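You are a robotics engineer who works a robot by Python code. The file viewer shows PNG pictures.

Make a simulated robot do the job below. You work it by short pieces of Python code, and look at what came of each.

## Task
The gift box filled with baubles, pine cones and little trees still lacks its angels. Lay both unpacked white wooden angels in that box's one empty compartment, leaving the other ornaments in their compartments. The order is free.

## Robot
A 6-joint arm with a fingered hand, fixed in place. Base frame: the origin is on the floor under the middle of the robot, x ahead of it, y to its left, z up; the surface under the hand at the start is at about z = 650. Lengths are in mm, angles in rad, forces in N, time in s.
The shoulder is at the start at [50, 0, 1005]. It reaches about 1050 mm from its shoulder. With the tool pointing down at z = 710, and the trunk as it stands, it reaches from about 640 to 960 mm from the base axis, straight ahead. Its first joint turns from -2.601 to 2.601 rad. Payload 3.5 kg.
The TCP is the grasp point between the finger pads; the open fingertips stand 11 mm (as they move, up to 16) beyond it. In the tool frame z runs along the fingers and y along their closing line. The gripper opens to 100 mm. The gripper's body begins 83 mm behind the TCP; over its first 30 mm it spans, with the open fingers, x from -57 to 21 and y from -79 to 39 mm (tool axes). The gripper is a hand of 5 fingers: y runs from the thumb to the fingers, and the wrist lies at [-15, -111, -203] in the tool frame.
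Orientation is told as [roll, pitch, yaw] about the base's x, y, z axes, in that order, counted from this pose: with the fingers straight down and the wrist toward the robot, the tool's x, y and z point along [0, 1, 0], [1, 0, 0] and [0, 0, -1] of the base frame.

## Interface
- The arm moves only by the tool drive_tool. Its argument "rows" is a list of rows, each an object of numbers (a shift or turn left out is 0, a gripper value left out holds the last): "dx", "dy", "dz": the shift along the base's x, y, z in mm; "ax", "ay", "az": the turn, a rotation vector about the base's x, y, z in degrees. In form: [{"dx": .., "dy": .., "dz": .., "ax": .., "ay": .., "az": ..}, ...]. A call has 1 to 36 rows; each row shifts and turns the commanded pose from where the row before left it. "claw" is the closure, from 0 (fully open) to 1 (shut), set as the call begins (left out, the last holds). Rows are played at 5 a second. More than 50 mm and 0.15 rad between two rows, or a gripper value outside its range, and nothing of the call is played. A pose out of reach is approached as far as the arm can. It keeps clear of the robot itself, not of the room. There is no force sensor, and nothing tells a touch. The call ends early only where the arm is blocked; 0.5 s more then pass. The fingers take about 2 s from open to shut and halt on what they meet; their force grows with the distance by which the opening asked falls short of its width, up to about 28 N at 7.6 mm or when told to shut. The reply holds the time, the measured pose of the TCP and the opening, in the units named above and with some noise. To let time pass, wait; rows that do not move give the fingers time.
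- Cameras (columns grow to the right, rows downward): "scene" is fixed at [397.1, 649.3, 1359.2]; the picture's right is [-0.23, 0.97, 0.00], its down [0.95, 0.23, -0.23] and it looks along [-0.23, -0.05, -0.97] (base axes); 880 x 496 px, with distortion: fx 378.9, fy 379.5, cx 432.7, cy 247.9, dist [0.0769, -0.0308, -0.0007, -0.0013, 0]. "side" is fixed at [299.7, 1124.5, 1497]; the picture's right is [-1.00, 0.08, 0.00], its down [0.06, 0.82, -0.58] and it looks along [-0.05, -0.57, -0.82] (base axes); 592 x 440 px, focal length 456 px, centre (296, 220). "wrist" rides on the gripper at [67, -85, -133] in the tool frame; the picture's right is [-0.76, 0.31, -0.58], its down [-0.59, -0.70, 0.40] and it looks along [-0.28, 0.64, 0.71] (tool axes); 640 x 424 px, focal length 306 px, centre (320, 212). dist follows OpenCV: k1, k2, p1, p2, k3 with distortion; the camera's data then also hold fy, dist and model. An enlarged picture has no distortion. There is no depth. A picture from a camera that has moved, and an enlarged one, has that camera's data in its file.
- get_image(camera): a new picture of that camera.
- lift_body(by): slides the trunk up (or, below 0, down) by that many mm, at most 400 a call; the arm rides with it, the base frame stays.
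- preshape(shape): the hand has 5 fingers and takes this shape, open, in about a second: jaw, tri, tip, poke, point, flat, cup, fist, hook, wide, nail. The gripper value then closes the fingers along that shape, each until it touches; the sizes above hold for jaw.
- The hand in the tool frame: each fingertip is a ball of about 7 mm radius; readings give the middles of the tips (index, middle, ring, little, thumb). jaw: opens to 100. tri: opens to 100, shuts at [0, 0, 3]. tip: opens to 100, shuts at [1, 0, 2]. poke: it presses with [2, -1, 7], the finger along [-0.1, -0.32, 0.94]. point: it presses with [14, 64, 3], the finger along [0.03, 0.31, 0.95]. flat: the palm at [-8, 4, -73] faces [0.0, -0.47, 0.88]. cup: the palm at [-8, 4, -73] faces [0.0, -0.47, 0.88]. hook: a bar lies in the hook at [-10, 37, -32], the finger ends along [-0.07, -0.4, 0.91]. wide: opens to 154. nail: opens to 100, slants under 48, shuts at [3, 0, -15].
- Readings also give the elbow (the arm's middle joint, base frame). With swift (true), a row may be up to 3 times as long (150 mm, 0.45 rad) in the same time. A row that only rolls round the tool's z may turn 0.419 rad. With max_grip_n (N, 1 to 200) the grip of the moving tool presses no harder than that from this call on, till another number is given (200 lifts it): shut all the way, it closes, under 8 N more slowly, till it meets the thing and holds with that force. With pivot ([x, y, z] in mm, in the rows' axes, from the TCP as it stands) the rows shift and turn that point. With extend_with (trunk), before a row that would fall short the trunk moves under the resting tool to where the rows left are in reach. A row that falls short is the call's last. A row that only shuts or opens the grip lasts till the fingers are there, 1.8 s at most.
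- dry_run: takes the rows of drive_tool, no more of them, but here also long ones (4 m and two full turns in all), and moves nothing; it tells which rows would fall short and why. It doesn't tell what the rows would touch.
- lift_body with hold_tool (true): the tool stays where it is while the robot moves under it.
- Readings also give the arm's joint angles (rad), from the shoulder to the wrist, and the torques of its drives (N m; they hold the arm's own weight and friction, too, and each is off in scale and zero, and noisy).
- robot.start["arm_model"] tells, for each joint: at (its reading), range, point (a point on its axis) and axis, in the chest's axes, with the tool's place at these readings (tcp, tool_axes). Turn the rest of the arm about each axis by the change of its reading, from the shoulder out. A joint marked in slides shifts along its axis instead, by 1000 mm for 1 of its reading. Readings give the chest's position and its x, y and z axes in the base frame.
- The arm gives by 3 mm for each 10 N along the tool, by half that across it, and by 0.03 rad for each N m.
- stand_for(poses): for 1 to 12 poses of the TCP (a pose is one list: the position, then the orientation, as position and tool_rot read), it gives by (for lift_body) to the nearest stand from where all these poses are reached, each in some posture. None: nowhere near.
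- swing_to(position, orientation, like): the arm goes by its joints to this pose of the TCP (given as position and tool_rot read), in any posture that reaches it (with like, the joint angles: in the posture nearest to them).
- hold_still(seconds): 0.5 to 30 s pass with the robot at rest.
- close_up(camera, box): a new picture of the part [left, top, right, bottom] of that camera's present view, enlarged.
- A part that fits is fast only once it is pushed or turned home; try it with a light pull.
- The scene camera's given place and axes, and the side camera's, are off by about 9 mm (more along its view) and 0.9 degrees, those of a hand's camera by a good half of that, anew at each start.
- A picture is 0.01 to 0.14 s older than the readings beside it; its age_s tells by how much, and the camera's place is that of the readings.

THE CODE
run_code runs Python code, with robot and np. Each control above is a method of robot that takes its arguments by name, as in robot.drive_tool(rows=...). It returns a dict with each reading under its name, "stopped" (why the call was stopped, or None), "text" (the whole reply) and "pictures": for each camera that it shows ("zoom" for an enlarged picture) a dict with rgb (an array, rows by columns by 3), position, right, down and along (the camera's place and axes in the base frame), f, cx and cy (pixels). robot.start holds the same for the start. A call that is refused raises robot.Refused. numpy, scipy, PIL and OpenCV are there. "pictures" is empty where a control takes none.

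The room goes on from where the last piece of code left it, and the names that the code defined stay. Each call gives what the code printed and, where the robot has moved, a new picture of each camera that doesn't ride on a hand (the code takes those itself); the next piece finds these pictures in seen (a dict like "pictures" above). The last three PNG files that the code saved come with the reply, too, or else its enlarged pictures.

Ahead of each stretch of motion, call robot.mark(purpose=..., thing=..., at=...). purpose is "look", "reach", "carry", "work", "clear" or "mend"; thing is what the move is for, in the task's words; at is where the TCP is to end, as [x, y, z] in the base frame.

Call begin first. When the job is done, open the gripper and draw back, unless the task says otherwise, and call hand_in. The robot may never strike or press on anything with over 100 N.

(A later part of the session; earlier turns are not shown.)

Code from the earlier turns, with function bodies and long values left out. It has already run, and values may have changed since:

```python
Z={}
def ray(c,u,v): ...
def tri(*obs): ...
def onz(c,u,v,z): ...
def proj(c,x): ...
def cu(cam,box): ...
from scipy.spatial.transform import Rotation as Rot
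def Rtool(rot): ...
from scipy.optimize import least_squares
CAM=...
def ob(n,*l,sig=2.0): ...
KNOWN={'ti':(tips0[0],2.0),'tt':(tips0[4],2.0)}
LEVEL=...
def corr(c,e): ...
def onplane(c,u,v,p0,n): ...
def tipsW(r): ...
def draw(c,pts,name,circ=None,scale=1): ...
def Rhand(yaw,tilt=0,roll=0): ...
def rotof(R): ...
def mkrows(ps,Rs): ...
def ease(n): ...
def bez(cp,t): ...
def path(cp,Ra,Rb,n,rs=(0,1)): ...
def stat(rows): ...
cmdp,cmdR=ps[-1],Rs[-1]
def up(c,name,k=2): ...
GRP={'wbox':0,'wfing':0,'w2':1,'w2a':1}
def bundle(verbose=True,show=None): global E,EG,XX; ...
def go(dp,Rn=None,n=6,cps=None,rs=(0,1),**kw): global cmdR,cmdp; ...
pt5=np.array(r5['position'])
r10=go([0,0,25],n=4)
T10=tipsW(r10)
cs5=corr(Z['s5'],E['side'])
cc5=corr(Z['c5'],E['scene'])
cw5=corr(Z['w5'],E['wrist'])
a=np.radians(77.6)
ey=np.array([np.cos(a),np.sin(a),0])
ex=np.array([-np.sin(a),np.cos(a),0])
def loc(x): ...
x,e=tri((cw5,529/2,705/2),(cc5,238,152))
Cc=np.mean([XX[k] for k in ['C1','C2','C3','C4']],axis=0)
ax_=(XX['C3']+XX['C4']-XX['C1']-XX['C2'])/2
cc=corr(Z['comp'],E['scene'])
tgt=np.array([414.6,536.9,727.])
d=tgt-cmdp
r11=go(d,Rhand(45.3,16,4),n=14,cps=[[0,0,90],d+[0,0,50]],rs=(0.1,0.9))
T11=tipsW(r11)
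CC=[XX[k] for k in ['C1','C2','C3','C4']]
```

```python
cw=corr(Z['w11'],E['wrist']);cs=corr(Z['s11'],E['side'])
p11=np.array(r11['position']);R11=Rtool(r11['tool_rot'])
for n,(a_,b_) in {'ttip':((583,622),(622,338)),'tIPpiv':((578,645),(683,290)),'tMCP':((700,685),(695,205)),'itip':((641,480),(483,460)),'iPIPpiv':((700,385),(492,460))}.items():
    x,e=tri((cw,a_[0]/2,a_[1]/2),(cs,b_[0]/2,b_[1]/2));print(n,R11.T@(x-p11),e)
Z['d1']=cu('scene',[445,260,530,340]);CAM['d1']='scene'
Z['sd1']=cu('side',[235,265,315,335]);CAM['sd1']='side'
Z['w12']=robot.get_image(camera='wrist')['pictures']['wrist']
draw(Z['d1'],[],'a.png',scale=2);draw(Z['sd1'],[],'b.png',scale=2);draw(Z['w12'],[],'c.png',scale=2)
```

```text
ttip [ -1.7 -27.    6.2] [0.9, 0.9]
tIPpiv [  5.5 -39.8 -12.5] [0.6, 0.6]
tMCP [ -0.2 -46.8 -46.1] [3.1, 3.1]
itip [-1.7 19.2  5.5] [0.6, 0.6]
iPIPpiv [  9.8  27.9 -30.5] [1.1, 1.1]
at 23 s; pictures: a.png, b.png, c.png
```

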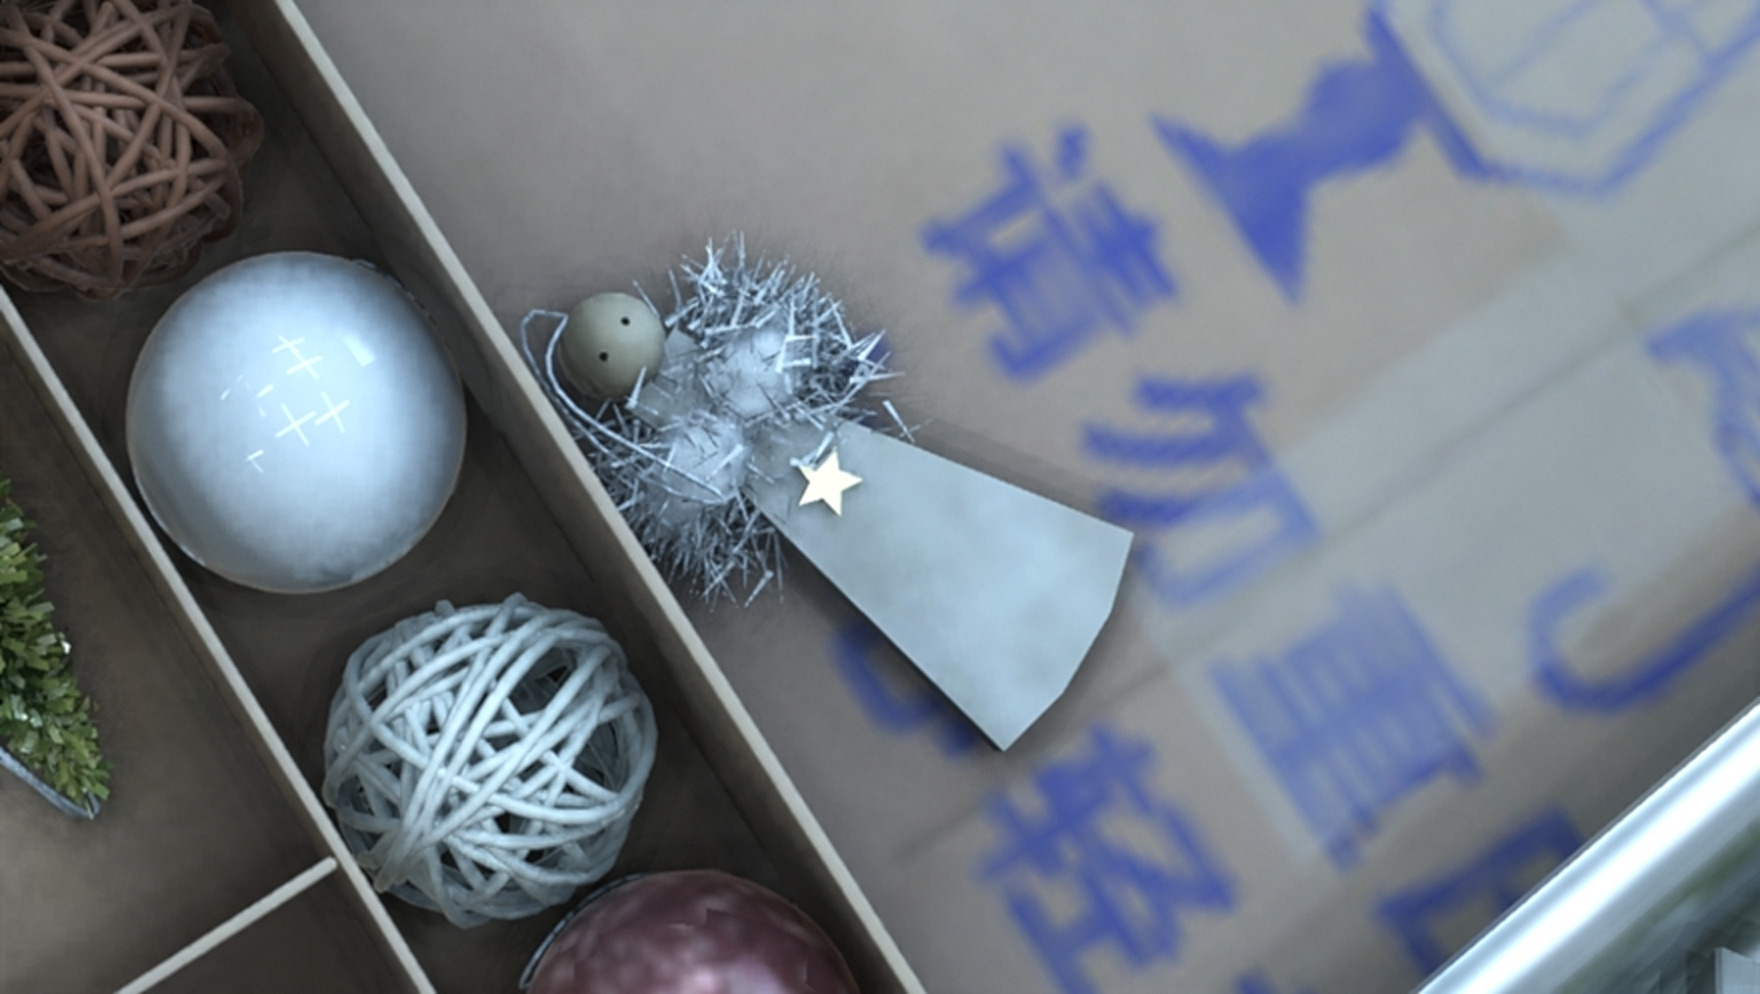

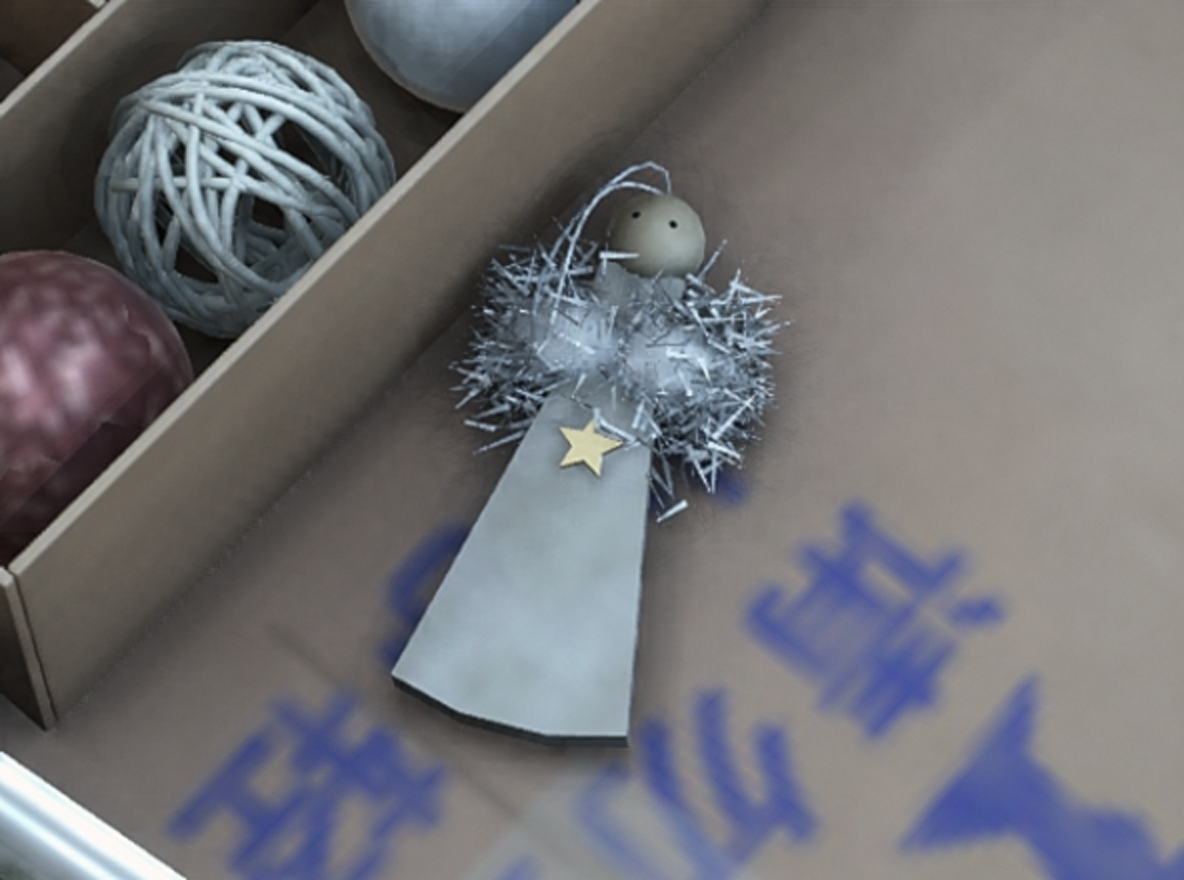

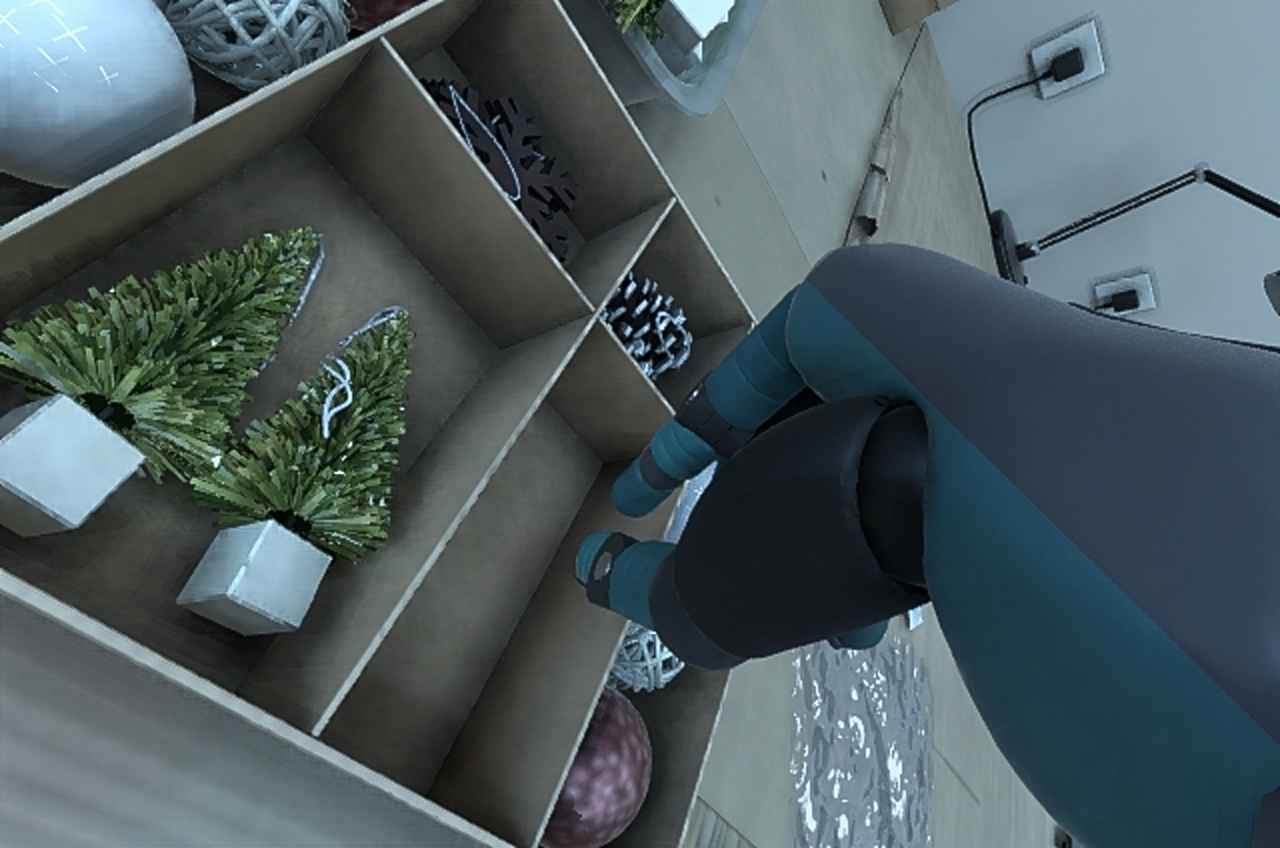

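```python
ob('e1L',('d1',1133/2,534/2),('sd1',628/2,737/2));ob('e1R',('d1',1005/2,750/2),('sd1',392/2,672/2))
ob('e1head',('d1',612/2,346/2),('sd1',657/2,235/2));ob('e1star',('d1',828/2,483/2),('sd1',590/2,447/2))
LEVEL[1]+=['e1L','e1R']
ob('B3',('sd1',8/2,570/2),sig=2.5)
ob('C2',('w11',316/2,735/2),sig=1.5);ob('C3',('w11',600/2,316/2),sig=1.5);ob('D',('w11',593/2,311/2),sig=1.5)
bundle(show='eBC')
hem=(XX['e1L']+XX['e1R'])/2;u=hem-XX['e1head'];u[2]=0;u/=np.linalg.norm(u);hem=hem+2.7*u
ang=np.degrees(np.arctan2(u[1],u[0]));print('hem',hem,'axis',ang)
wd=XX['B3']-XX['B2'];wd[2]=0;wd/=np.linalg.norm(wd);wn=np.array([-wd[1],wd[0],0])
print('wall dist head,hem',(XX['e1head']-XX['B3'])@wn,(hem-XX['B3'])@wn)
def balls(yi):
    return {'itip':((0.5,yi,4.5),7.5),'iPIP':((3.5,28+(yi-20)*0.47,-30),10),'iMCP':((8,30,-72),10),'mPIP':((-9.5,32.5,-30.5),10.5),'mprox':((-9,31,-52),8.5),'mMCP':((-8,30,-75),10),
     'rPIP':((-25.5,27.5,-35),10),'rprox':((-26,27,-54),8.5),'rMCP':((-27,27,-73),10),'lPIP':((-44,14,-46),10),'lMCP':((-48,17,-75),10)}
def clear(p,R,yi):
    o={}
    for k,(c,rr) in balls(yi).items():
        q=p+R@np.array(c);d=(q-XX['B3'])@wn;h=q[2]-706.7
        o[k]=round(float((np.hypot(max(d,0),h) if h>0 else d)-rr),1)
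    return o
for s_ in (15,20,25):
  for tau in (20,30):
    for off in (0,4):
        R=Rhand(ang-90,tau,0);c=hem-u*s_;c[2]=656.7
        p=c-R@np.array([0.3,-3+off,4.3]);o=clear(p,R,27)
        print(s_,tau,off,p,sorted(o.items(),key=lambda t:t[1])[:4])
```

```text
cost 22.015192828787434
scene [ 5.  -2.1 -6.3] [-0.07, 0.2, 0.42]
side [ 3.7 -0.9  7.1] [-0.06, 0.13, -0.35]
wrist [2.6 4.6 3.6] [-0.31, 0.05, -0.33]
B1 [430.8 419.4 705.8] [1.1 1.3 1.3] [('comp', [0.0, -0.0]), ('sbox', [-1.0, -0.0])]
B2 [237.7 612.8 705.8] [1.3 1.4 1.3] [('box', [-1.0, -0.0]), ('sbox', [0.0, 1.0])]
B3 [389.4 764.1 705.9] [0.8 0.9 1.2] [('box', [-1.0, -1.0]), ('sbox', [-1.0, 1.0]), ('sd1', [-0.0, 0.0])]
B4 [583.2 571.7 705.8] [1.2 1.  1.3] [('scn2', [1.0, 0.0]), ('sbox', [-1.0, -0.0]), ('wbox', [0.0, 1.0])]
C1 [392.1 461.3 705.8] [1.  1.1 1.3] [('comp', [-0.0, -0.0]), ('scomp', [-0.0, 1.0])]
C2 [345.1 507.5 705.7] [0.8 0.8 1.2] [('comp', [-2.0, -1.0]), ('scomp', [0.0, -0.0]), ('w11', [0.0, -1.0])]
C3 [442.5 603.  705.8] [0.8 0.7 1.2] [('comp', [1.0, -0.0]), ('scomp', [-0.0, -0.0]), ('wbox', [-0.0, -0.0]), ('w11', [-0.0, 1.0])]
C4 [486.7 558.6 705.8] [0.9 0.8 1.2] [('comp', [1.0, 0.0]), ('scomp', [0.0, -1.0]), ('wbox', [0.0, 0.0])]
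e1L [300.4 776.3 657.3] [0.7 0.7 0.9] [('d1', [1.0, -0.0]), ('sd1', [-1.0, -1.0])]
e1R [336.  763.4 657.4] [0.7 0.7 0.9] [('d1', [-0.0, -0.0]), ('sd1', [-0.0, 0.0])]
e1head [291.4 694.4 663. ] [0.7 0.7 1.8] [('d1', [-0.0, -1.0]), ('sd1', [-1.0, 0.0])]
e1star [303.9 729.9 661.5] [0.6 0.7 1.7] [('d1', [-0.0, -1.0]), ('sd1', [-1.0, 0.0])]
hem [319.1 772.4 657.3] axis 70.42562281479721
wall dist head,hem 19.862842778322495 55.50178818522874
15 20 0 [317.3 758.4 660.8] [('rPIP', 6.9), ('mPIP', 7.7), ('iPIP', 14.4), ('itip', 14.5)]
15 20 4 [313.6 759.7 660.8] [('rPIP', 10.5), ('mPIP', 11.3), ('iPIP', 18.0), ('itip', 18.1)]
15 30 0 [317.6 759.  660.6] [('mPIP', 10.3), ('rPIP', 10.4), ('itip', 14.5), ('iPIP', 16.7)]
15 30 4 [313.8 760.4 660.6] [('mPIP', 13.9), ('rPIP', 14.0), ('itip', 18.1), ('iPIP', 20.3)]
20 20 0 [315.7 753.7 660.8] [('rPIP', 4.7), ('mPIP', 5.5), ('iPIP', 12.3), ('itip', 12.4)]
20 20 4 [311.9 755.  660.8] [('rPIP', 8.3), ('mPIP', 9.1), ('iPIP', 15.9), ('itip', 16.0)]
20 30 0 [315.9 754.3 660.6] [('mPIP', 8.2), ('rPIP', 8.2), ('itip', 12.3), ('iPIP', 14.5)]
20 30 4 [312.1 755.7 660.6] [('mPIP', 11.8), ('rPIP', 11.8), ('itip', 16.0), ('iPIP', 18.1)]
25 20 0 [314.  748.9 660.8] [('rPIP', 2.6), ('mPIP', 3.4), ('iPIP', 10.1), ('itip', 10.2)]
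25 20 4 [310.2 750.3 660.8] [('rPIP', 6.2), ('mPIP', 7.0), ('iPIP', 13.7), ('itip', 13.8)]
25 30 0 [314.2 749.6 660.6] [('mPIP', 6.0), ('rPIP', 6.1), ('itip', 10.2), ('iPIP', 12.4)]
25 30 4 [310.4 750.9 660.6] [('mPIP', 9.6), ('rPIP', 9.7), ('itip', 13.8), ('iPIP', 16.0)]
at 23 s; pictures: none, as the robot has not moved
```

```python
def dry(seq):
    ps=[cmdp]+[np.array(p,float) for p,_ in seq];Rs=[cmdR]+[Rhand(*o) for _,o in seq]
    return robot.dry_run(rows=mkrows(ps,Rs))['text']
g1=[315,752,660];g2=[116,932,660]
A=[([380,620,780],(20,20,0)),([315,752,740],(-19.6,28,0)),(g1,(-19.6,28,0)),([315,752,790],(-19.6,28,0)),([410,528,790],(-45,-22,0)),([410,528,708],(-45,-22,0)),([410,528,770],(-45,-22,0)),
   ([260,730,800],(30,-20,0)),([116,932,730],(100.5,-20,0)),(g2,(100.5,-20,0)),([116,932,780],(100.5,-20,0)),([260,730,800],(30,0,0)),([420,538,790],(-45,30,0)),([420,538,712],(-45,30,0))]
B=[([380,620,780],(20,20,0)),([315,752,740],(-19.6,28,0)),(g1,(-19.6,28,0)),([315,752,790],(-19.6,28,0)),([370,640,800],(60,0,0)),([420,538,790],(135,-22,0)),([420,538,708],(135,-22,0)),([420,538,770],(135,-22,0)),
   ([116,932,730],(100.5,-20,0)),(g2,(100.5,-20,0)),([116,932,780],(100.5,-20,0)),([410,528,790],(135,30,0)),([410,528,712],(135,30,0))]
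print(dry(A));print();print(dry(B))
```

```text
would fall short: row 2, 3, 4, 5, 9, 10, 11, 12, 13, 14 (row 2: joint 3 at its end (1 is at the shoulder); short by 50.0 mm and 0.227 rad; the last pose is in reach with the trunk moved by 50.0 mm; with extend_with the robot looks for a place from which the rows are in reach)
fingertips at the last pose, as now bent (base frame): [[430.0, 527.0, 708.0], [419.0, 551.0, 744.0], [409.0, 549.0, 759.0], [407.0, 545.0, 770.0], [414.0, 542.0, 708.0]]

would fall short: row 2, 3, 4, 5, 6, 7, 8, 9, 10, 11 (row 2: joint 3 at its end (1 is at the shoulder); short by 50.0 mm and 0.227 rad; another posture of the arm reaches the last pose; with extend_with the robot looks for a place from which the rows are in reach)
fingertips at the last pose, as now bent (base frame): [[401.0, 537.0, 708.0], [413.0, 514.0, 744.0], [422.0, 515.0, 759.0], [424.0, 520.0, 770.0], [417.0, 522.0, 708.0]]
at 23 s; pictures: scene, side
```

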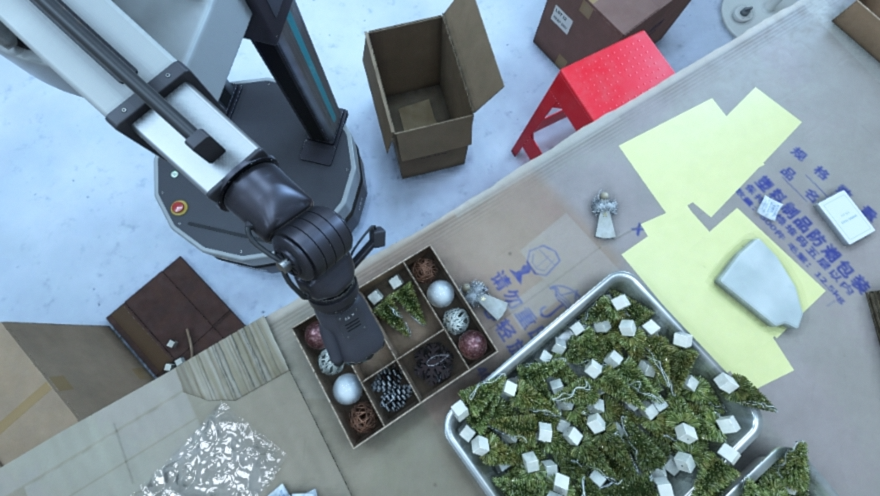

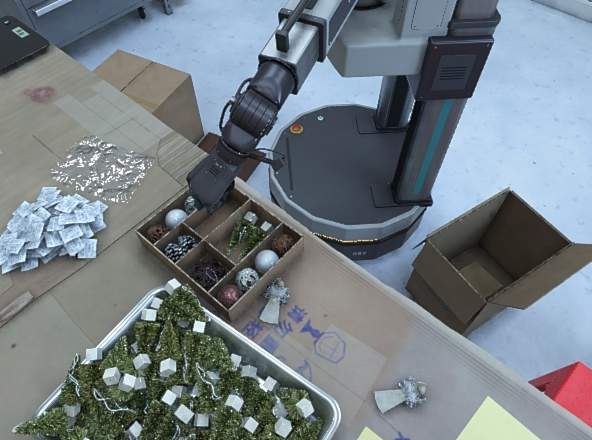

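```python
AM=robot.start['arm_model'];q0=np.array(AM['at']);CH=np.array([-1.3,1.6,1004.8]);CR=np.array(r11['chest axes']).T
def fk(q,lift=0):
    p=np.array(AM['tcp'],float);R=np.array(AM['tool_axes']).T
    for j in range(6,-1,-1):
        a=np.array(AM['axis'][j]);d=q[j]-q0[j]
        if not a.any(): continue
        if AM['slides'][j]: p=p+a*1000*d
        else:
            M=Rot.from_rotvec(a/np.linalg.norm(a)*d).as_matrix();c=np.array(AM['point'][j]);p=c+M@(p-c);R=M@R
    return CH+[0,0,lift]+CR@p,CR@R
idx=[0,1,3,4,5,6]
def ik(p,R,qs,lift=0):
    def f(x):
        q=np.zeros(7);q[idx]=x;pp,RR=fk(q,lift)
        return np.r_[pp-p,200*Rot.from_matrix(RR@R.T).as_rotvec()]
    sol=least_squares(f,np.array(qs)[idx]);q=np.zeros(7);q[idx]=sol.x;return q,np.linalg.norm(sol.fun)
qn=np.array(r11['joint angles']);print(fk(qn)[0],r11['position'],fk(np.array(r10['joint angles']))[0],r10['position'])
def show(p,o,lift=0,qs=None):
    q,e=ik(np.array(p,float),Rhand(*o),qn if qs is None else qs,lift)
    ok=all(AM['range'][j][0]<=q[j]<=AM['range'][j][1] for j in idx)
    print(p,o,lift,q.round(3).tolist(),round(e,1),'OK' if ok else '--');return q
for tau in (0,5,10,15,20,28):
    for lift in (0,-100): show(g1,(-19.6,tau,0),lift)
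for tau in (0,-10,-20,-30,-40): show([410,528,708],(-45,tau,0));show([420,538,708],(135,tau,0))
for tau in (10,0,-10,-20): show(g2,(100.5,tau,0));show(g2,(100.5,tau,0),-100)
for tau in (20,30,40,50): show([410,528,708],(135,tau,0));show([420,538,708],(-45,tau,0))
```

```text
[417.5 533.8 727.8] [418.2, 536.0, 726.6] [270.6 759.7 686.1] [270.3, 761.9, 686.0]
[315, 752, 660] (-19.6, 0, 0) 0 [-1.373, 1.393, 0.0, 0.324, -0.639, -1.515, 1.792] 0.0 OK
[315, 752, 660] (-19.6, 0, 0) -100 [-1.373, 1.517, 0.0, 0.312, -0.638, -1.615, 1.718] 0.0 OK
[315, 752, 660] (-19.6, 5, 0) 0 [-1.37, 1.397, 0.0, 0.341, -0.626, -1.585, 1.734] 0.0 --
[315, 752, 660] (-19.6, 5, 0) -100 [-1.37, 1.519, 0.0, 0.33, -0.631, -1.683, 1.663] 0.0 OK
[315, 752, 660] (-19.6, 10, 0) 0 [-1.367, 1.4, 0.0, 0.358, -0.617, -1.654, 1.679] 0.0 --
[315, 752, 660] (-19.6, 10, 0) -100 [-1.367, 1.519, 0.0, 0.347, -0.626, -1.751, 1.608] 0.0 --
[315, 752, 660] (-19.6, 15, 0) 0 [-1.364, 1.4, 0.0, 0.376, -0.612, -1.722, 1.624] 0.0 --
[315, 752, 660] (-19.6, 15, 0) -100 [-1.364, 1.517, 0.0, 0.365, -0.626, -1.818, 1.555] 0.0 --
[315, 752, 660] (-19.6, 20, 0) 0 [-1.361, 1.399, 0.0, 0.393, -0.611, -1.789, 1.57] 0.0 --
[315, 752, 660] (-19.6, 20, 0) -100 [-1.361, 1.513, 0.0, 0.382, -0.629, -1.883, 1.501] 0.0 --
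[315, 752, 660] (-19.6, 28, 0) 0 [-1.357, 1.393, 0.0, 0.421, -0.617, -1.894, 1.485] 0.0 --
[315, 752, 660] (-19.6, 28, 0) -100 [-1.357, 1.504, 0.0, 0.409, -0.642, -1.984, 1.415] 0.0 --
[410, 528, 708] (-45, 0, 0) 0 [-1.144, 1.428, 0.0, 0.182, -0.601, -1.666, 1.944] 0.0 OK
[420, 538, 708] (135, 0, 0) 0 [-0.797, 1.428, 0.0, 0.184, 0.651, -1.451, -1.648] 0.0 OK
[410, 528, 708] (-45, -10, 0) 0 [-1.164, 1.411, 0.0, 0.15, -0.657, -1.539, 2.073] 0.0 OK
[420, 538, 708] (135, -10, 0) 0 [-0.796, 1.427, 0.0, 0.22, 0.648, -1.589, -1.544] 0.0 OK
[410, 528, 708] (-45, -20, 0) 0 [-1.185, 1.384, 0.0, 0.122, -0.732, -1.414, 2.219] 0.0 OK
[420, 538, 708] (135, -20, 0) 0 [-0.796, 1.418, 0.0, 0.255, 0.658, -1.721, -1.444] 0.0 OK
[410, 528, 708] (-45, -30, 0) 0 [-1.206, 1.346, 0.0, 0.098, -0.833, -1.297, 2.388] 0.0 OK
[420, 538, 708] (135, -30, 0) 0 [-0.795, 1.402, 0.0, 0.288, 0.681, -1.846, -1.344] 0.0 OK
[410, 528, 708] (-45, -40, 0) 0 [-1.227, 1.296, 0.0, 0.079, -0.961, -1.198, 2.584] 0.0 OK
[420, 538, 708] (135, -40, 0) 0 [-0.795, 1.38, 0.0, 0.319, 0.717, -1.963, -1.24] 0.0 OK
[116, 932, 660] (100.5, 10, 0) 0 [-1.49, 1.399, 0.0, 0.354, 0.035, -0.734, -0.341] 0.0 --
[116, 932, 660] (100.5, 10, 0) -100 [-1.49, 1.519, 0.0, 0.343, 0.031, -0.854, -0.335] 0.0 --
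[116, 932, 660] (100.5, 0, 0) 0 [-1.449, 1.401, 0.0, 0.364, 0.257, -0.795, -0.428] 0.0 --
[116, 932, 660] (100.5, 0, 0) -100 [-1.449, 1.52, 0.0, 0.353, 0.232, -0.91, -0.39] 0.0 --
[116, 932, 660] (100.5, -10, 0) 0 [-1.409, 1.397, 0.0, 0.376, 0.454, -0.867, -0.489] 0.0 --
[116, 932, 660] (100.5, -10, 0) -100 [-1.409, 1.514, 0.0, 0.364, 0.417, -0.973, -0.427] 0.0 --
[116, 932, 660] (100.5, -20, 0) 0 [-1.372, 1.386, 0.0, 0.39, 0.631, -0.944, -0.527] 0.0 --
[116, 932, 660] (100.5, -20, 0) -100 [-1.372, 1.501, 0.0, 0.377, 0.588, -1.038, -0.448] 0.0 --
[410, 528, 708] (135, 20, 0) 0 [-0.798, 1.396, 0.0, 0.102, 0.714, -1.151, -1.895] 0.0 OK
[420, 538, 708] (-45, 20, 0) 0 [-1.104, 1.434, 0.0, 0.262, -0.543, -1.919, 1.711] 0.0 OK
[410, 528, 708] (135, 30, 0) 0 [-0.799, 1.363, 0.0, 0.072, 0.789, -0.999, -2.055] 0.0 OK
[420, 538, 708] (-45, 30, 0) 0 [-1.09, 1.423, 0.0, 0.295, -0.535, -2.042, 1.604] 0.0 --
[410, 528, 708] (135, 40, 0) 0 [-0.8, 1.317, 0.0, 0.046, 0.911, -0.852, -2.261] 0.0 OK
[420, 538, 708] (-45, 40, 0) 0 [-1.079, 1.406, 0.0, 0.326, -0.54, -2.161, 1.496] 0.0 --
[410, 528, 708] (135, 50, 0) 0 [-0.801, 1.259, 0.0, 0.027, -2.037, 0.725, 0.605] 0.0 OK
[420, 538, 708] (-45, 50, 0) 0 [-1.069, 1.384, 0.0, 0.356, -0.562, -2.275, 1.382] 0.0 --
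at 23 s; pictures: none, as the robot has not moved
```

```python
piv=hem-60*u
for yaw in (-19.6,-14,-10,-6):
  a=np.radians(yaw+90);uu=np.array([np.cos(a),np.sin(a),0])
  for tau in (0,5,10,14):
    R=Rhand(yaw,tau,0);c=piv+uu*39;c[2]=656.7
    p=c-R@np.array([0.3,-2.8,4.3]);o=clear(p,R,32)
    ph=p+[0,0,60];q,e=ik(p,R,qn);q2,e=ik(ph,R,qn)
    print(yaw,tau,p,'slide',q[3].round(3),q2[3].round(3),sorted(o.items(),key=lambda t:t[1])[:3])
print()
qs=show([420,538,712],(135,-30,0))
for tau in (-35,-40,-43): qs=show([420,538,712],(135,tau,0),qs=qs);show([400,518,712],(135,tau,0),qs=qs);show([400,518,780],(135,tau,0),qs=qs)
qs=show([425,543,712],(135,30,0))
for tau in (40,45,50,55): qs=show([425,543,712],(135,tau,0),qs=qs)
for tau in (-35,-40,-45):
    R=Rhand(135,tau,0);print(tau,{k:round(float((R@np.array(c))[2]-rr),1) for k,(c,rr) in balls(20).items()})
```

```text
-19.6 0 [314.6 751.4 661. ] slide 0.323 0.314 [('rPIP', -2.0), ('mPIP', -0.1), ('lPIP', 2.2)]
-19.6 5 [314.8 751.7 661. ] slide 0.34 0.332 [('rPIP', -0.5), ('mPIP', 1.2), ('lPIP', 4.7)]
-19.6 10 [314.9 752.1 661. ] slide 0.358 0.35 [('rPIP', 1.1), ('mPIP', 2.5), ('iPIP', 7.5)]
-19.6 14 [315.  752.4 660.9] slide 0.372 0.364 [('rPIP', 2.4), ('mPIP', 3.6), ('itip', 7.6)]
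-14 0 [311.1 752.7 661. ] slide 0.313 0.304 [('rPIP', 0.5), ('lPIP', 2.6), ('mPIP', 4.0)]
-14 5 [311.2 753.1 661. ] slide 0.33 0.322 [('rPIP', 2.4), ('lPIP', 5.4), ('mPIP', 5.6)]
-14 10 [311.3 753.5 661. ] slide 0.348 0.34 [('rPIP', 4.3), ('mPIP', 7.2), ('lPIP', 8.8)]
-14 14 [311.4 753.7 660.9] slide 0.363 0.355 [('rPIP', 5.8), ('mPIP', 8.5), ('lPIP', 11.7)]
-10 0 [308.5 753.5 661. ] slide 0.305 0.297 [('rPIP', 2.5), ('lPIP', 2.9), ('rprox', 6.6)]
-10 5 [308.6 753.8 661. ] slide 0.323 0.315 [('rPIP', 4.5), ('lPIP', 6.0), ('mPIP', 8.8)]
-10 10 [308.6 754.2 661. ] slide 0.341 0.333 [('rPIP', 6.6), ('lPIP', 9.7), ('mPIP', 10.6)]
-10 14 [308.7 754.5 660.9] slide 0.355 0.347 [('rPIP', 8.4), ('mPIP', 12.1), ('lPIP', 12.7)]
-6 0 [305.9 754.  661. ] slide 0.298 0.289 [('lPIP', 3.3), ('rPIP', 4.5), ('rprox', 8.2)]
-6 5 [305.9 754.4 661. ] slide 0.315 0.307 [('lPIP', 6.6), ('rPIP', 6.7), ('mPIP', 12.1)]
-6 10 [305.9 754.8 661. ] slide 0.333 0.325 [('rPIP', 9.0), ('lPIP', 10.5), ('mPIP', 14.1)]
-6 14 [306.  755.1 660.9] slide 0.348 0.339 [('rPIP', 10.9), ('lPIP', 13.8), ('mPIP', 15.7)]

[420, 538, 712] (135, -30, 0) 0 [-0.795, 1.407, 0.0, 0.287, 0.682, -1.85, -1.34] 0.0 OK
[420, 538, 712] (135, -35, 0) 0 [-0.795, 1.397, 0.0, 0.303, 0.698, -1.909, -1.289] 0.0 OK
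[400, 518, 712] (135, -35, 0) 0 [-0.795, 1.39, 0.0, 0.275, 0.697, -1.904, -1.293] 0.0 OK
[400, 518, 780] (135, -35, 0) 0 [-0.795, 1.48, 0.0, 0.266, 0.719, -1.973, -1.231] 0.0 OK
[420, 538, 712] (135, -40, 0) 0 [-0.795, 1.385, 0.0, 0.318, 0.718, -1.967, -1.237] 0.0 OK
[400, 518, 712] (135, -40, 0) 0 [-0.795, 1.378, 0.0, 0.29, 0.716, -1.962, -1.241] 0.0 OK
[400, 518, 780] (135, -40, 0) 0 [-0.795, 1.466, 0.0, 0.28, 0.743, -2.027, -1.177] 0.0 --
[420, 538, 712] (135, -43, 0) 0 [-0.795, 1.377, 0.0, 0.327, 0.731, -2.001, -1.205] 0.0 OK
[400, 518, 712] (135, -43, 0) 0 [-0.795, 1.37, 0.0, 0.299, 0.729, -1.995, -1.209] 0.0 OK
[400, 518, 780] (135, -43, 0) 0 [-0.795, 1.457, 0.0, 0.289, 0.758, -2.059, -1.144] 0.0 --
[425, 543, 712] (135, 30, 0) 0 [-0.799, 1.377, 0.0, 0.092, 0.782, -1.009, -2.043] 0.0 OK
[425, 543, 712] (135, 40, 0) 0 [-0.799, 1.334, 0.0, 0.066, 0.9, -0.862, -2.244] 0.0 OK
[425, 543, 712] (135, 45, 0) 0 [-0.8, 1.308, 0.0, 0.055, 0.982, -0.795, -2.367] 0.0 OK
[425, 543, 712] (135, 50, 0) 0 [-0.8, 1.279, 0.0, 0.046, 1.085, -0.735, -2.511] 0.0 OK
[425, 543, 712] (135, 55, 0) 0 [-0.8, 1.248, 0.0, 0.039, 1.209, -0.685, -2.676] 0.0 OK
-35 {'itip': -10.9, 'iPIP': 16.6, 'iMCP': 53.6, 'mPIP': 9.0, 'mprox': 28.9, 'mMCP': 46.8, 'rPIP': 4.0, 'rprox': 20.8, 'rMCP': 34.3, 'lPIP': 2.4, 'lMCP': 23.9}
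-40 {'itip': -10.6, 'iPIP': 15.2, 'iMCP': 50.3, 'mPIP': 6.8, 'mprox': 25.5, 'mMCP': 42.3, 'rPIP': 0.4, 'rprox': 16.2, 'rMCP': 28.6, 'lPIP': -3.0, 'lMCP': 16.6}
-45 {'itip': -10.3, 'iPIP': 13.7, 'iMCP': 46.6, 'mPIP': 4.3, 'mprox': 21.9, 'mMCP': 37.4, 'rPIP': -3.3, 'rprox': 11.3, 'rMCP': 22.5, 'lPIP': -8.6, 'lMCP': 9.1}
at 23 s; pictures: none, as the robot has not moved
```

```python
robot.mark(purpose='mend',thing='first white wooden angel',at=[307,754,661])
OFF=np.array([2,-0.7,0.3])
Rg=Rhand(-8,6.5,0);pg=np.array([307.2,754.4,661.])
d=pg+[0,0,45]-OFF-cmdp
ps,Rs=path([cmdp,cmdp+[-20,40,45],cmdp+d+[0,0,90],cmdp+d],cmdR,Rg,12,(0,0.85))
print(np.array(ps));print(robot.dry_run(rows=mkrows(ps,Rs)+[dict(dz=-46)])['text'])
r12=go(d,Rg,n=12,cps=[[-20,40,45],d+[0,0,90]],rs=(0,0.85),claw=0.38)
T12=tipsW(r12);print(T12[0],T12[4])
Z['w12']=robot.get_image(camera='wrist')['pictures']['wrist'];CAM['w12']='wrist'
Z['w12a']=cu('wrist',[170,170,400,400]);CAM['w12a']='wrist';GRP['w12a']=5
Z['s12']=cu('side',[230,255,330,345]);CAM['s12']='side'
EE=[XX[k] for k in ['e1L','e1R','e1head','e1star','B3']]
draw(corr(Z['w12'],E['wrist']),EE,'a.png',scale=2)
draw(corr(Z['w12a'],E['wrist']),EE,'b.png',scale=2)
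draw(corr(Z['s12'],E['side']),[T12[0],T12[4]],'c.png',7,scale=2)
```

```text
[[414.6 536.9 727. ]
 [412.2 541.7 731.7]
 [406.9 552.2 739.4]
 [398.  570.  748.7]
 [385.3 595.4 757.6]
 [369.5 626.9 764.3]
 [352.4 661.  767. ]
 [336.1 693.6 764.4]
 [322.5 720.6 756.4]
 [312.9 739.7 743.7]
 [307.6 750.3 728.8]
 [305.5 754.4 714.9]
 [305.2 755.1 705.7]]
every row is in reach
fingertips at the last pose, as now bent (base frame): [[320.0, 753.0, 656.0], [294.0, 750.0, 692.0], [287.0, 738.0, 703.0], [287.0, 729.0, 712.0], [298.0, 756.0, 655.0]]
(np.float64(38.262276265556416), np.float64(7.296593761783412))
t: 26.1
position: [305.9, 753.5, 705.6]
tool_rot: [-0.11, 0.0, -0.144]
gripper_width: 61.4
shape: tip
fingertips: [[0.1, 37.8, 3.0], [-9.0, -12.1, -31.6], [-22.6, -16.9, -41.0], [-33.1, -15.4, -49.0], [-0.6, -39.7, 2.9]]
joint angles: [-1.381, 1.452, 0.0, 0.314, -0.648, -1.534, 1.539]
joint torques: [-0.85, 22.18, -0.53, -3.83, -0.51, 0.02, -0.07]
elbow: [181.4, 677.0, 919.9]
joints allow a turn about the tool's z of: [0.175, -2.618]
trunk travel left (down, up): [-500.0, 210.0]
chest position: [-1.2, 4.1, 1005.3]
chest axes: [[1.0, 0.0, 0.0015], [0.0, 1.0, -0.0024], [-0.0015, 0.0024, 1.0]]
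[343.3 747.8 702.6] [266.5 758.3 702.8]
at 26 s; pictures: scene, side, a.png, b.png, c.png
```

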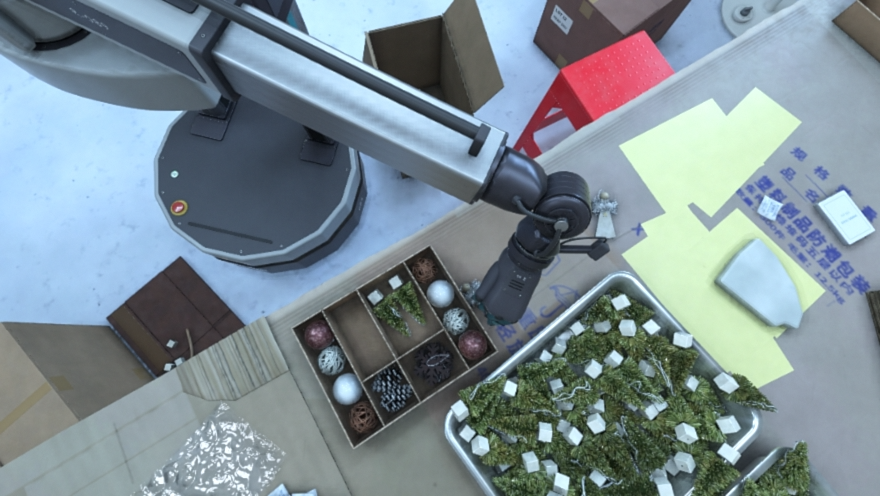

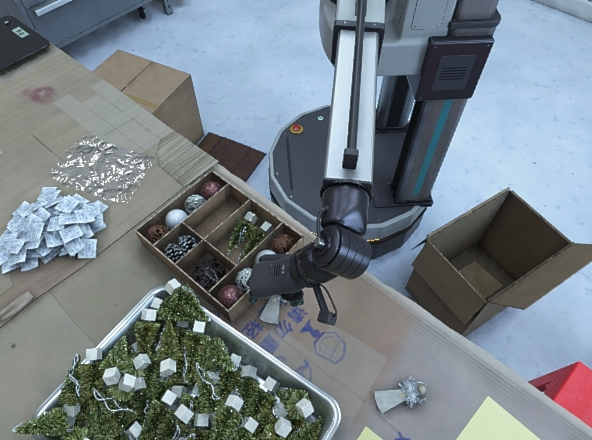

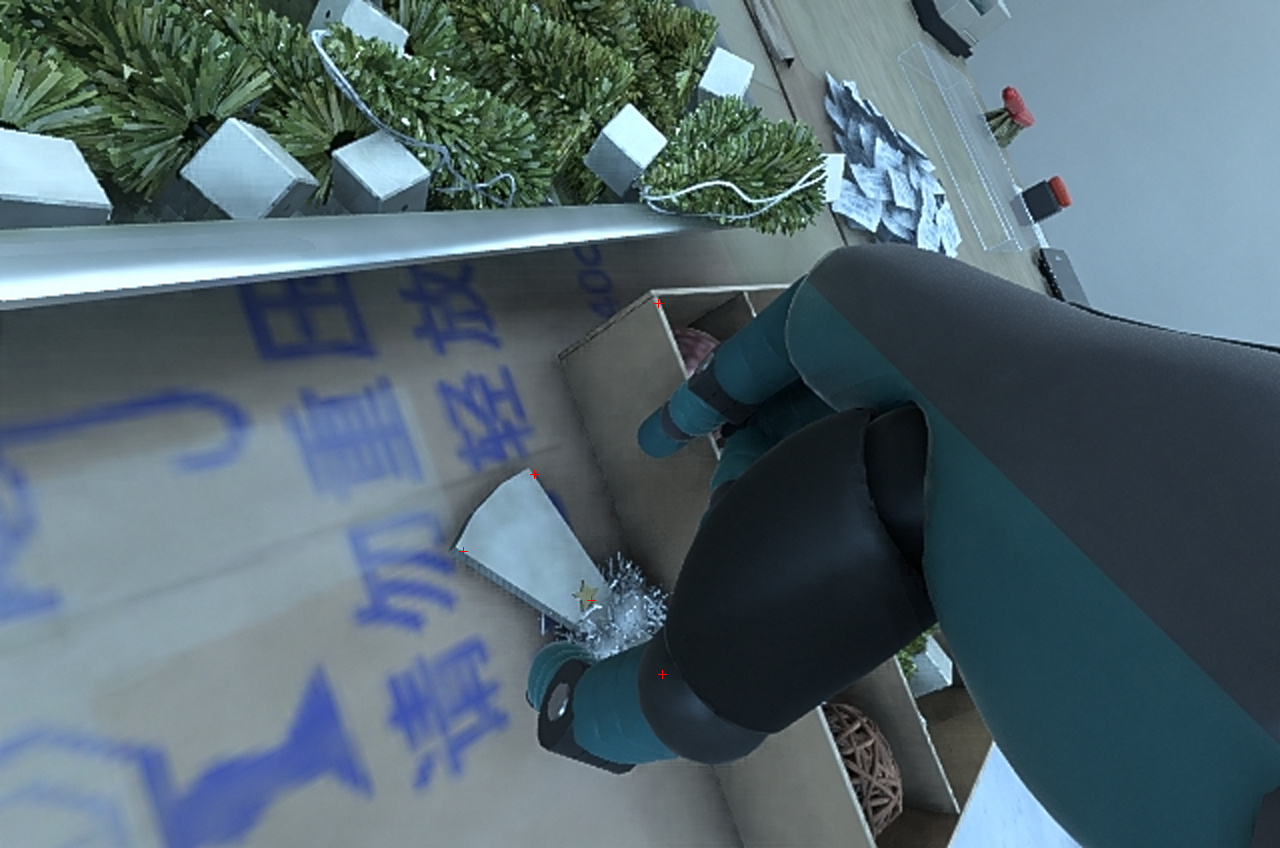

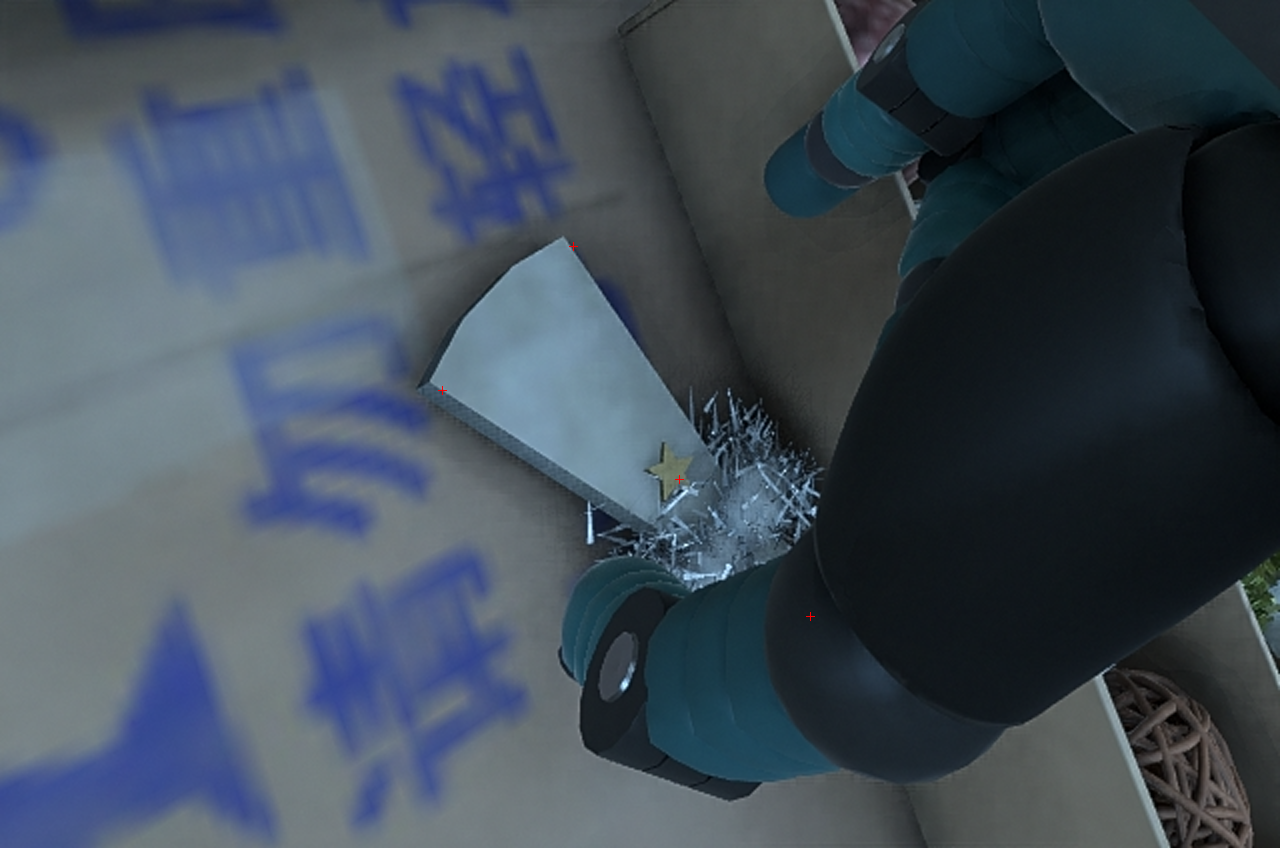

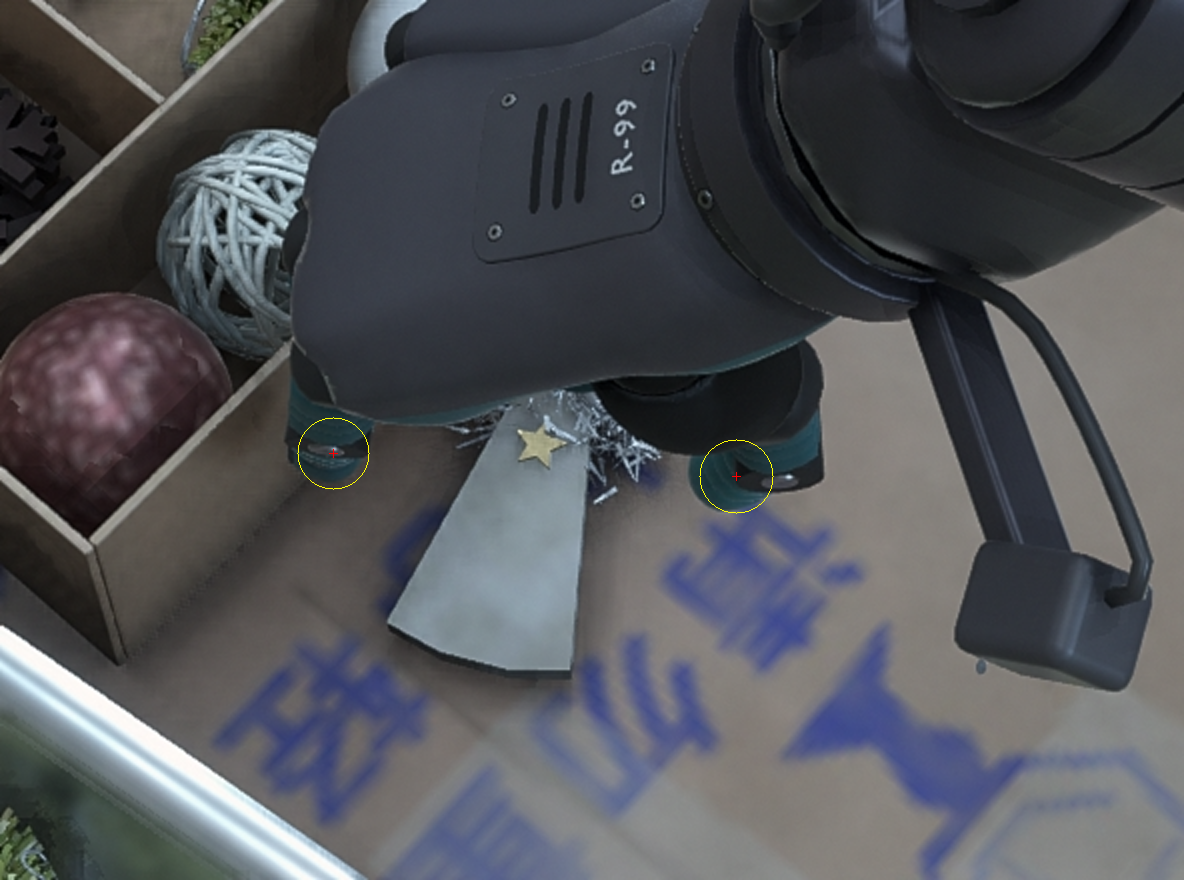

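```python
ob('e1L',('w12a',430/2,381/2));ob('e1R',('w12a',564/2,236/2));ob('e1star',('w12a',669/2,470/2))
GRP['w12']=5;ob('B3',('w12',654/2,292/2),sig=1.2)
KNOWN['ti12']=(T12[0],1.2);KNOWN['tt12']=(T12[4],1.2)
ob('ti12',('w12a',805/2,178/2),('s12',331/2,447/2),sig=3);ob('tt12',('w12a',620/2,615/2),('s12',730/2,473/2),sig=4)
bundle(show='eBt')
print(T12[0],T12[4],EG[5].round(4).tolist())
```

```text
cost 27.49486759854647
scene [ 4.8 -2.1 -7. ] [-0.1, 0.23, 0.43]
side [ 4.  -0.4  5.7] [-0.03, 0.1, -0.3]
wrist [3.  4.8 4.2] [-0.32, 0.02, -0.25]
B1 [431.2 419.6 706.1] [1.1 1.2 1.1] [('comp', [0.0, -0.0]), ('sbox', [-0.0, -0.0])]
B2 [238.1 613.2 706.2] [1.2 1.4 1.1] [('box', [-0.0, -0.0]), ('sbox', [0.0, 1.0])]
B3 [390.2 765.1 706.4] [0.7 0.7 1. ] [('box', [-0.0, -1.0]), ('sbox', [-1.0, 2.0]), ('sd1', [-1.0, 1.0]), ('w12', [0.0, 2.0])]
B4 [583.6 571.8 706.2] [1.1 0.9 1.1] [('scn2', [1.0, 0.0]), ('sbox', [-1.0, -0.0]), ('wbox', [0.0, 1.0])]
e1L [300.8 776.8 656.9] [0.5 0.6 0.8] [('d1', [1.0, -1.0]), ('sd1', [-0.0, -0.0]), ('w12a', [1.0, -0.0])]
e1R [336.5 763.9 657.1] [0.6 0.6 0.8] [('d1', [0.0, 0.0]), ('sd1', [-0.0, 1.0]), ('w12a', [0.0, 1.0])]
e1head [291.8 694.7 662.8] [0.6 0.7 1.7] [('d1', [-0.0, -1.0]), ('sd1', [-1.0, 0.0])]
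e1star [304.3 730.3 661. ] [0.5 0.6 1.3] [('d1', [-0.0, -1.0]), ('sd1', [-1.0, 1.0]), ('w12a', [1.0, 0.0])]
ti [597.5 513.4 904.3] [1.5 1.7 1.7] [('shand', [2.0, 2.0])]
ti1 [596.9 508.6 904. ] [0.5 0.4 0.5] [('wi', [-1.0, 5.0])]
ti12 [343.6 747.2 702.9] [0.8 0.8 1. ] [('w12a', [-1.0, -1.0]), ('s12', [1.0, 0.0])]
ti2 [282.7 806.6 726.8] [0.7 0.7 0.9] [('s2h', [1.0, -0.0]), ('c2h', [-1.0, -1.0])]
ti3 [280. 806. 661.] [0.6 0.6 0.7] [('w3', [-1.0, -1.0]), ('s3', [-1.0, -2.0]), ('c3', [-0.0, -0.0])]
ti5 [282.7 815.  667.2] [0.6 0.6 0.7] [('w5', [-0.0, -2.0]), ('s5', [1.0, -2.0]), ('c5', [-3.0, 1.0])]
tt [484.3 508.2 901.5] [1.5 1.7 1.7] [('shand', [2.0, 0.0])]
tt1 [483.9 508.4 900.6] [0.6 0.6 0.7] [('wt', [5.0, 14.0])]
tt12 [267.2 758.4 702.7] [0.7 0.9 1.1] [('w12a', [1.0, 1.0]), ('s12', [2.0, 1.0])]
tt2 [259.4 695.3 730.6] [0.8 0.8 1. ] [('c2h', [2.0, -3.0])]
tt3 [255.7 695.2 662.1] [0.7 0.7 1. ] [('c3', [-0.0, 0.0])]
[343.3 747.8 702.6] [266.5 758.3 702.8] [0.5307, 0.7415, 0.1623, -0.0017, 0.0012, -0.0003]
at 26 s; pictures: none, as the robot has not moved
```

```python
r13=go([1.5,1.2,-45.0],n=6)
T13=tipsW(r13);print(T13[0],T13[4])
Z['w13a']=cu('wrist',[220,170,400,400]);CAM['w13a']='wrist'
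Z['s13']=cu('side',[230,265,330,345]);CAM['s13']='side'
Z['c13']=cu('scene',[440,255,550,345]);CAM['c13']='scene'
EE=[XX[k] for k in ['e1L','e1R','e1head','e1star','B3']]
draw(corr(Z['w13a'],E['wrist']),EE,'a.png',scale=2)
draw(corr(Z['s13'],E['side']),[T13[0],T13[4]],'b.png',7,scale=2)
draw(corr(Z['c13'],E['scene']),[XX['B3']],'c.png')
```

```text
(np.float64(10.009106964271199), np.float64(0.0))
t: 27.5
position: [305.7, 756.5, 662.1]
tool_rot: [-0.109, 0.002, -0.142]
gripper_width: 61.8
shape: tip
fingertips: [[0.1, 37.8, 3.0], [-9.0, -12.1, -31.6], [-22.6, -16.9, -41.0], [-33.1, -15.4, -49.0], [-0.6, -39.7, 2.9]]
joint angles: [-1.381, 1.398, 0.0, 0.323, -0.649, -1.492, 1.571]
joint torques: [-0.59, 16.5, 0.22, -4.1, -0.13, 0.02, -0.15]
elbow: [180.1, 680.9, 883.6]
joints allow a turn about the tool's z of: [0.0, -2.618]
trunk travel left (down, up): [-500.0, 210.0]
chest position: [-1.3, 3.9, 1005.4]
chest axes: [[1.0, 0.0, 0.0016], [0.0, 1.0, -0.0021], [-0.0016, 0.0021, 1.0]]
[343.1 750.9 659. ] [266.3 761.2 659.4]
at 28 s; pictures: scene, side, a.png, b.png, c.png
```

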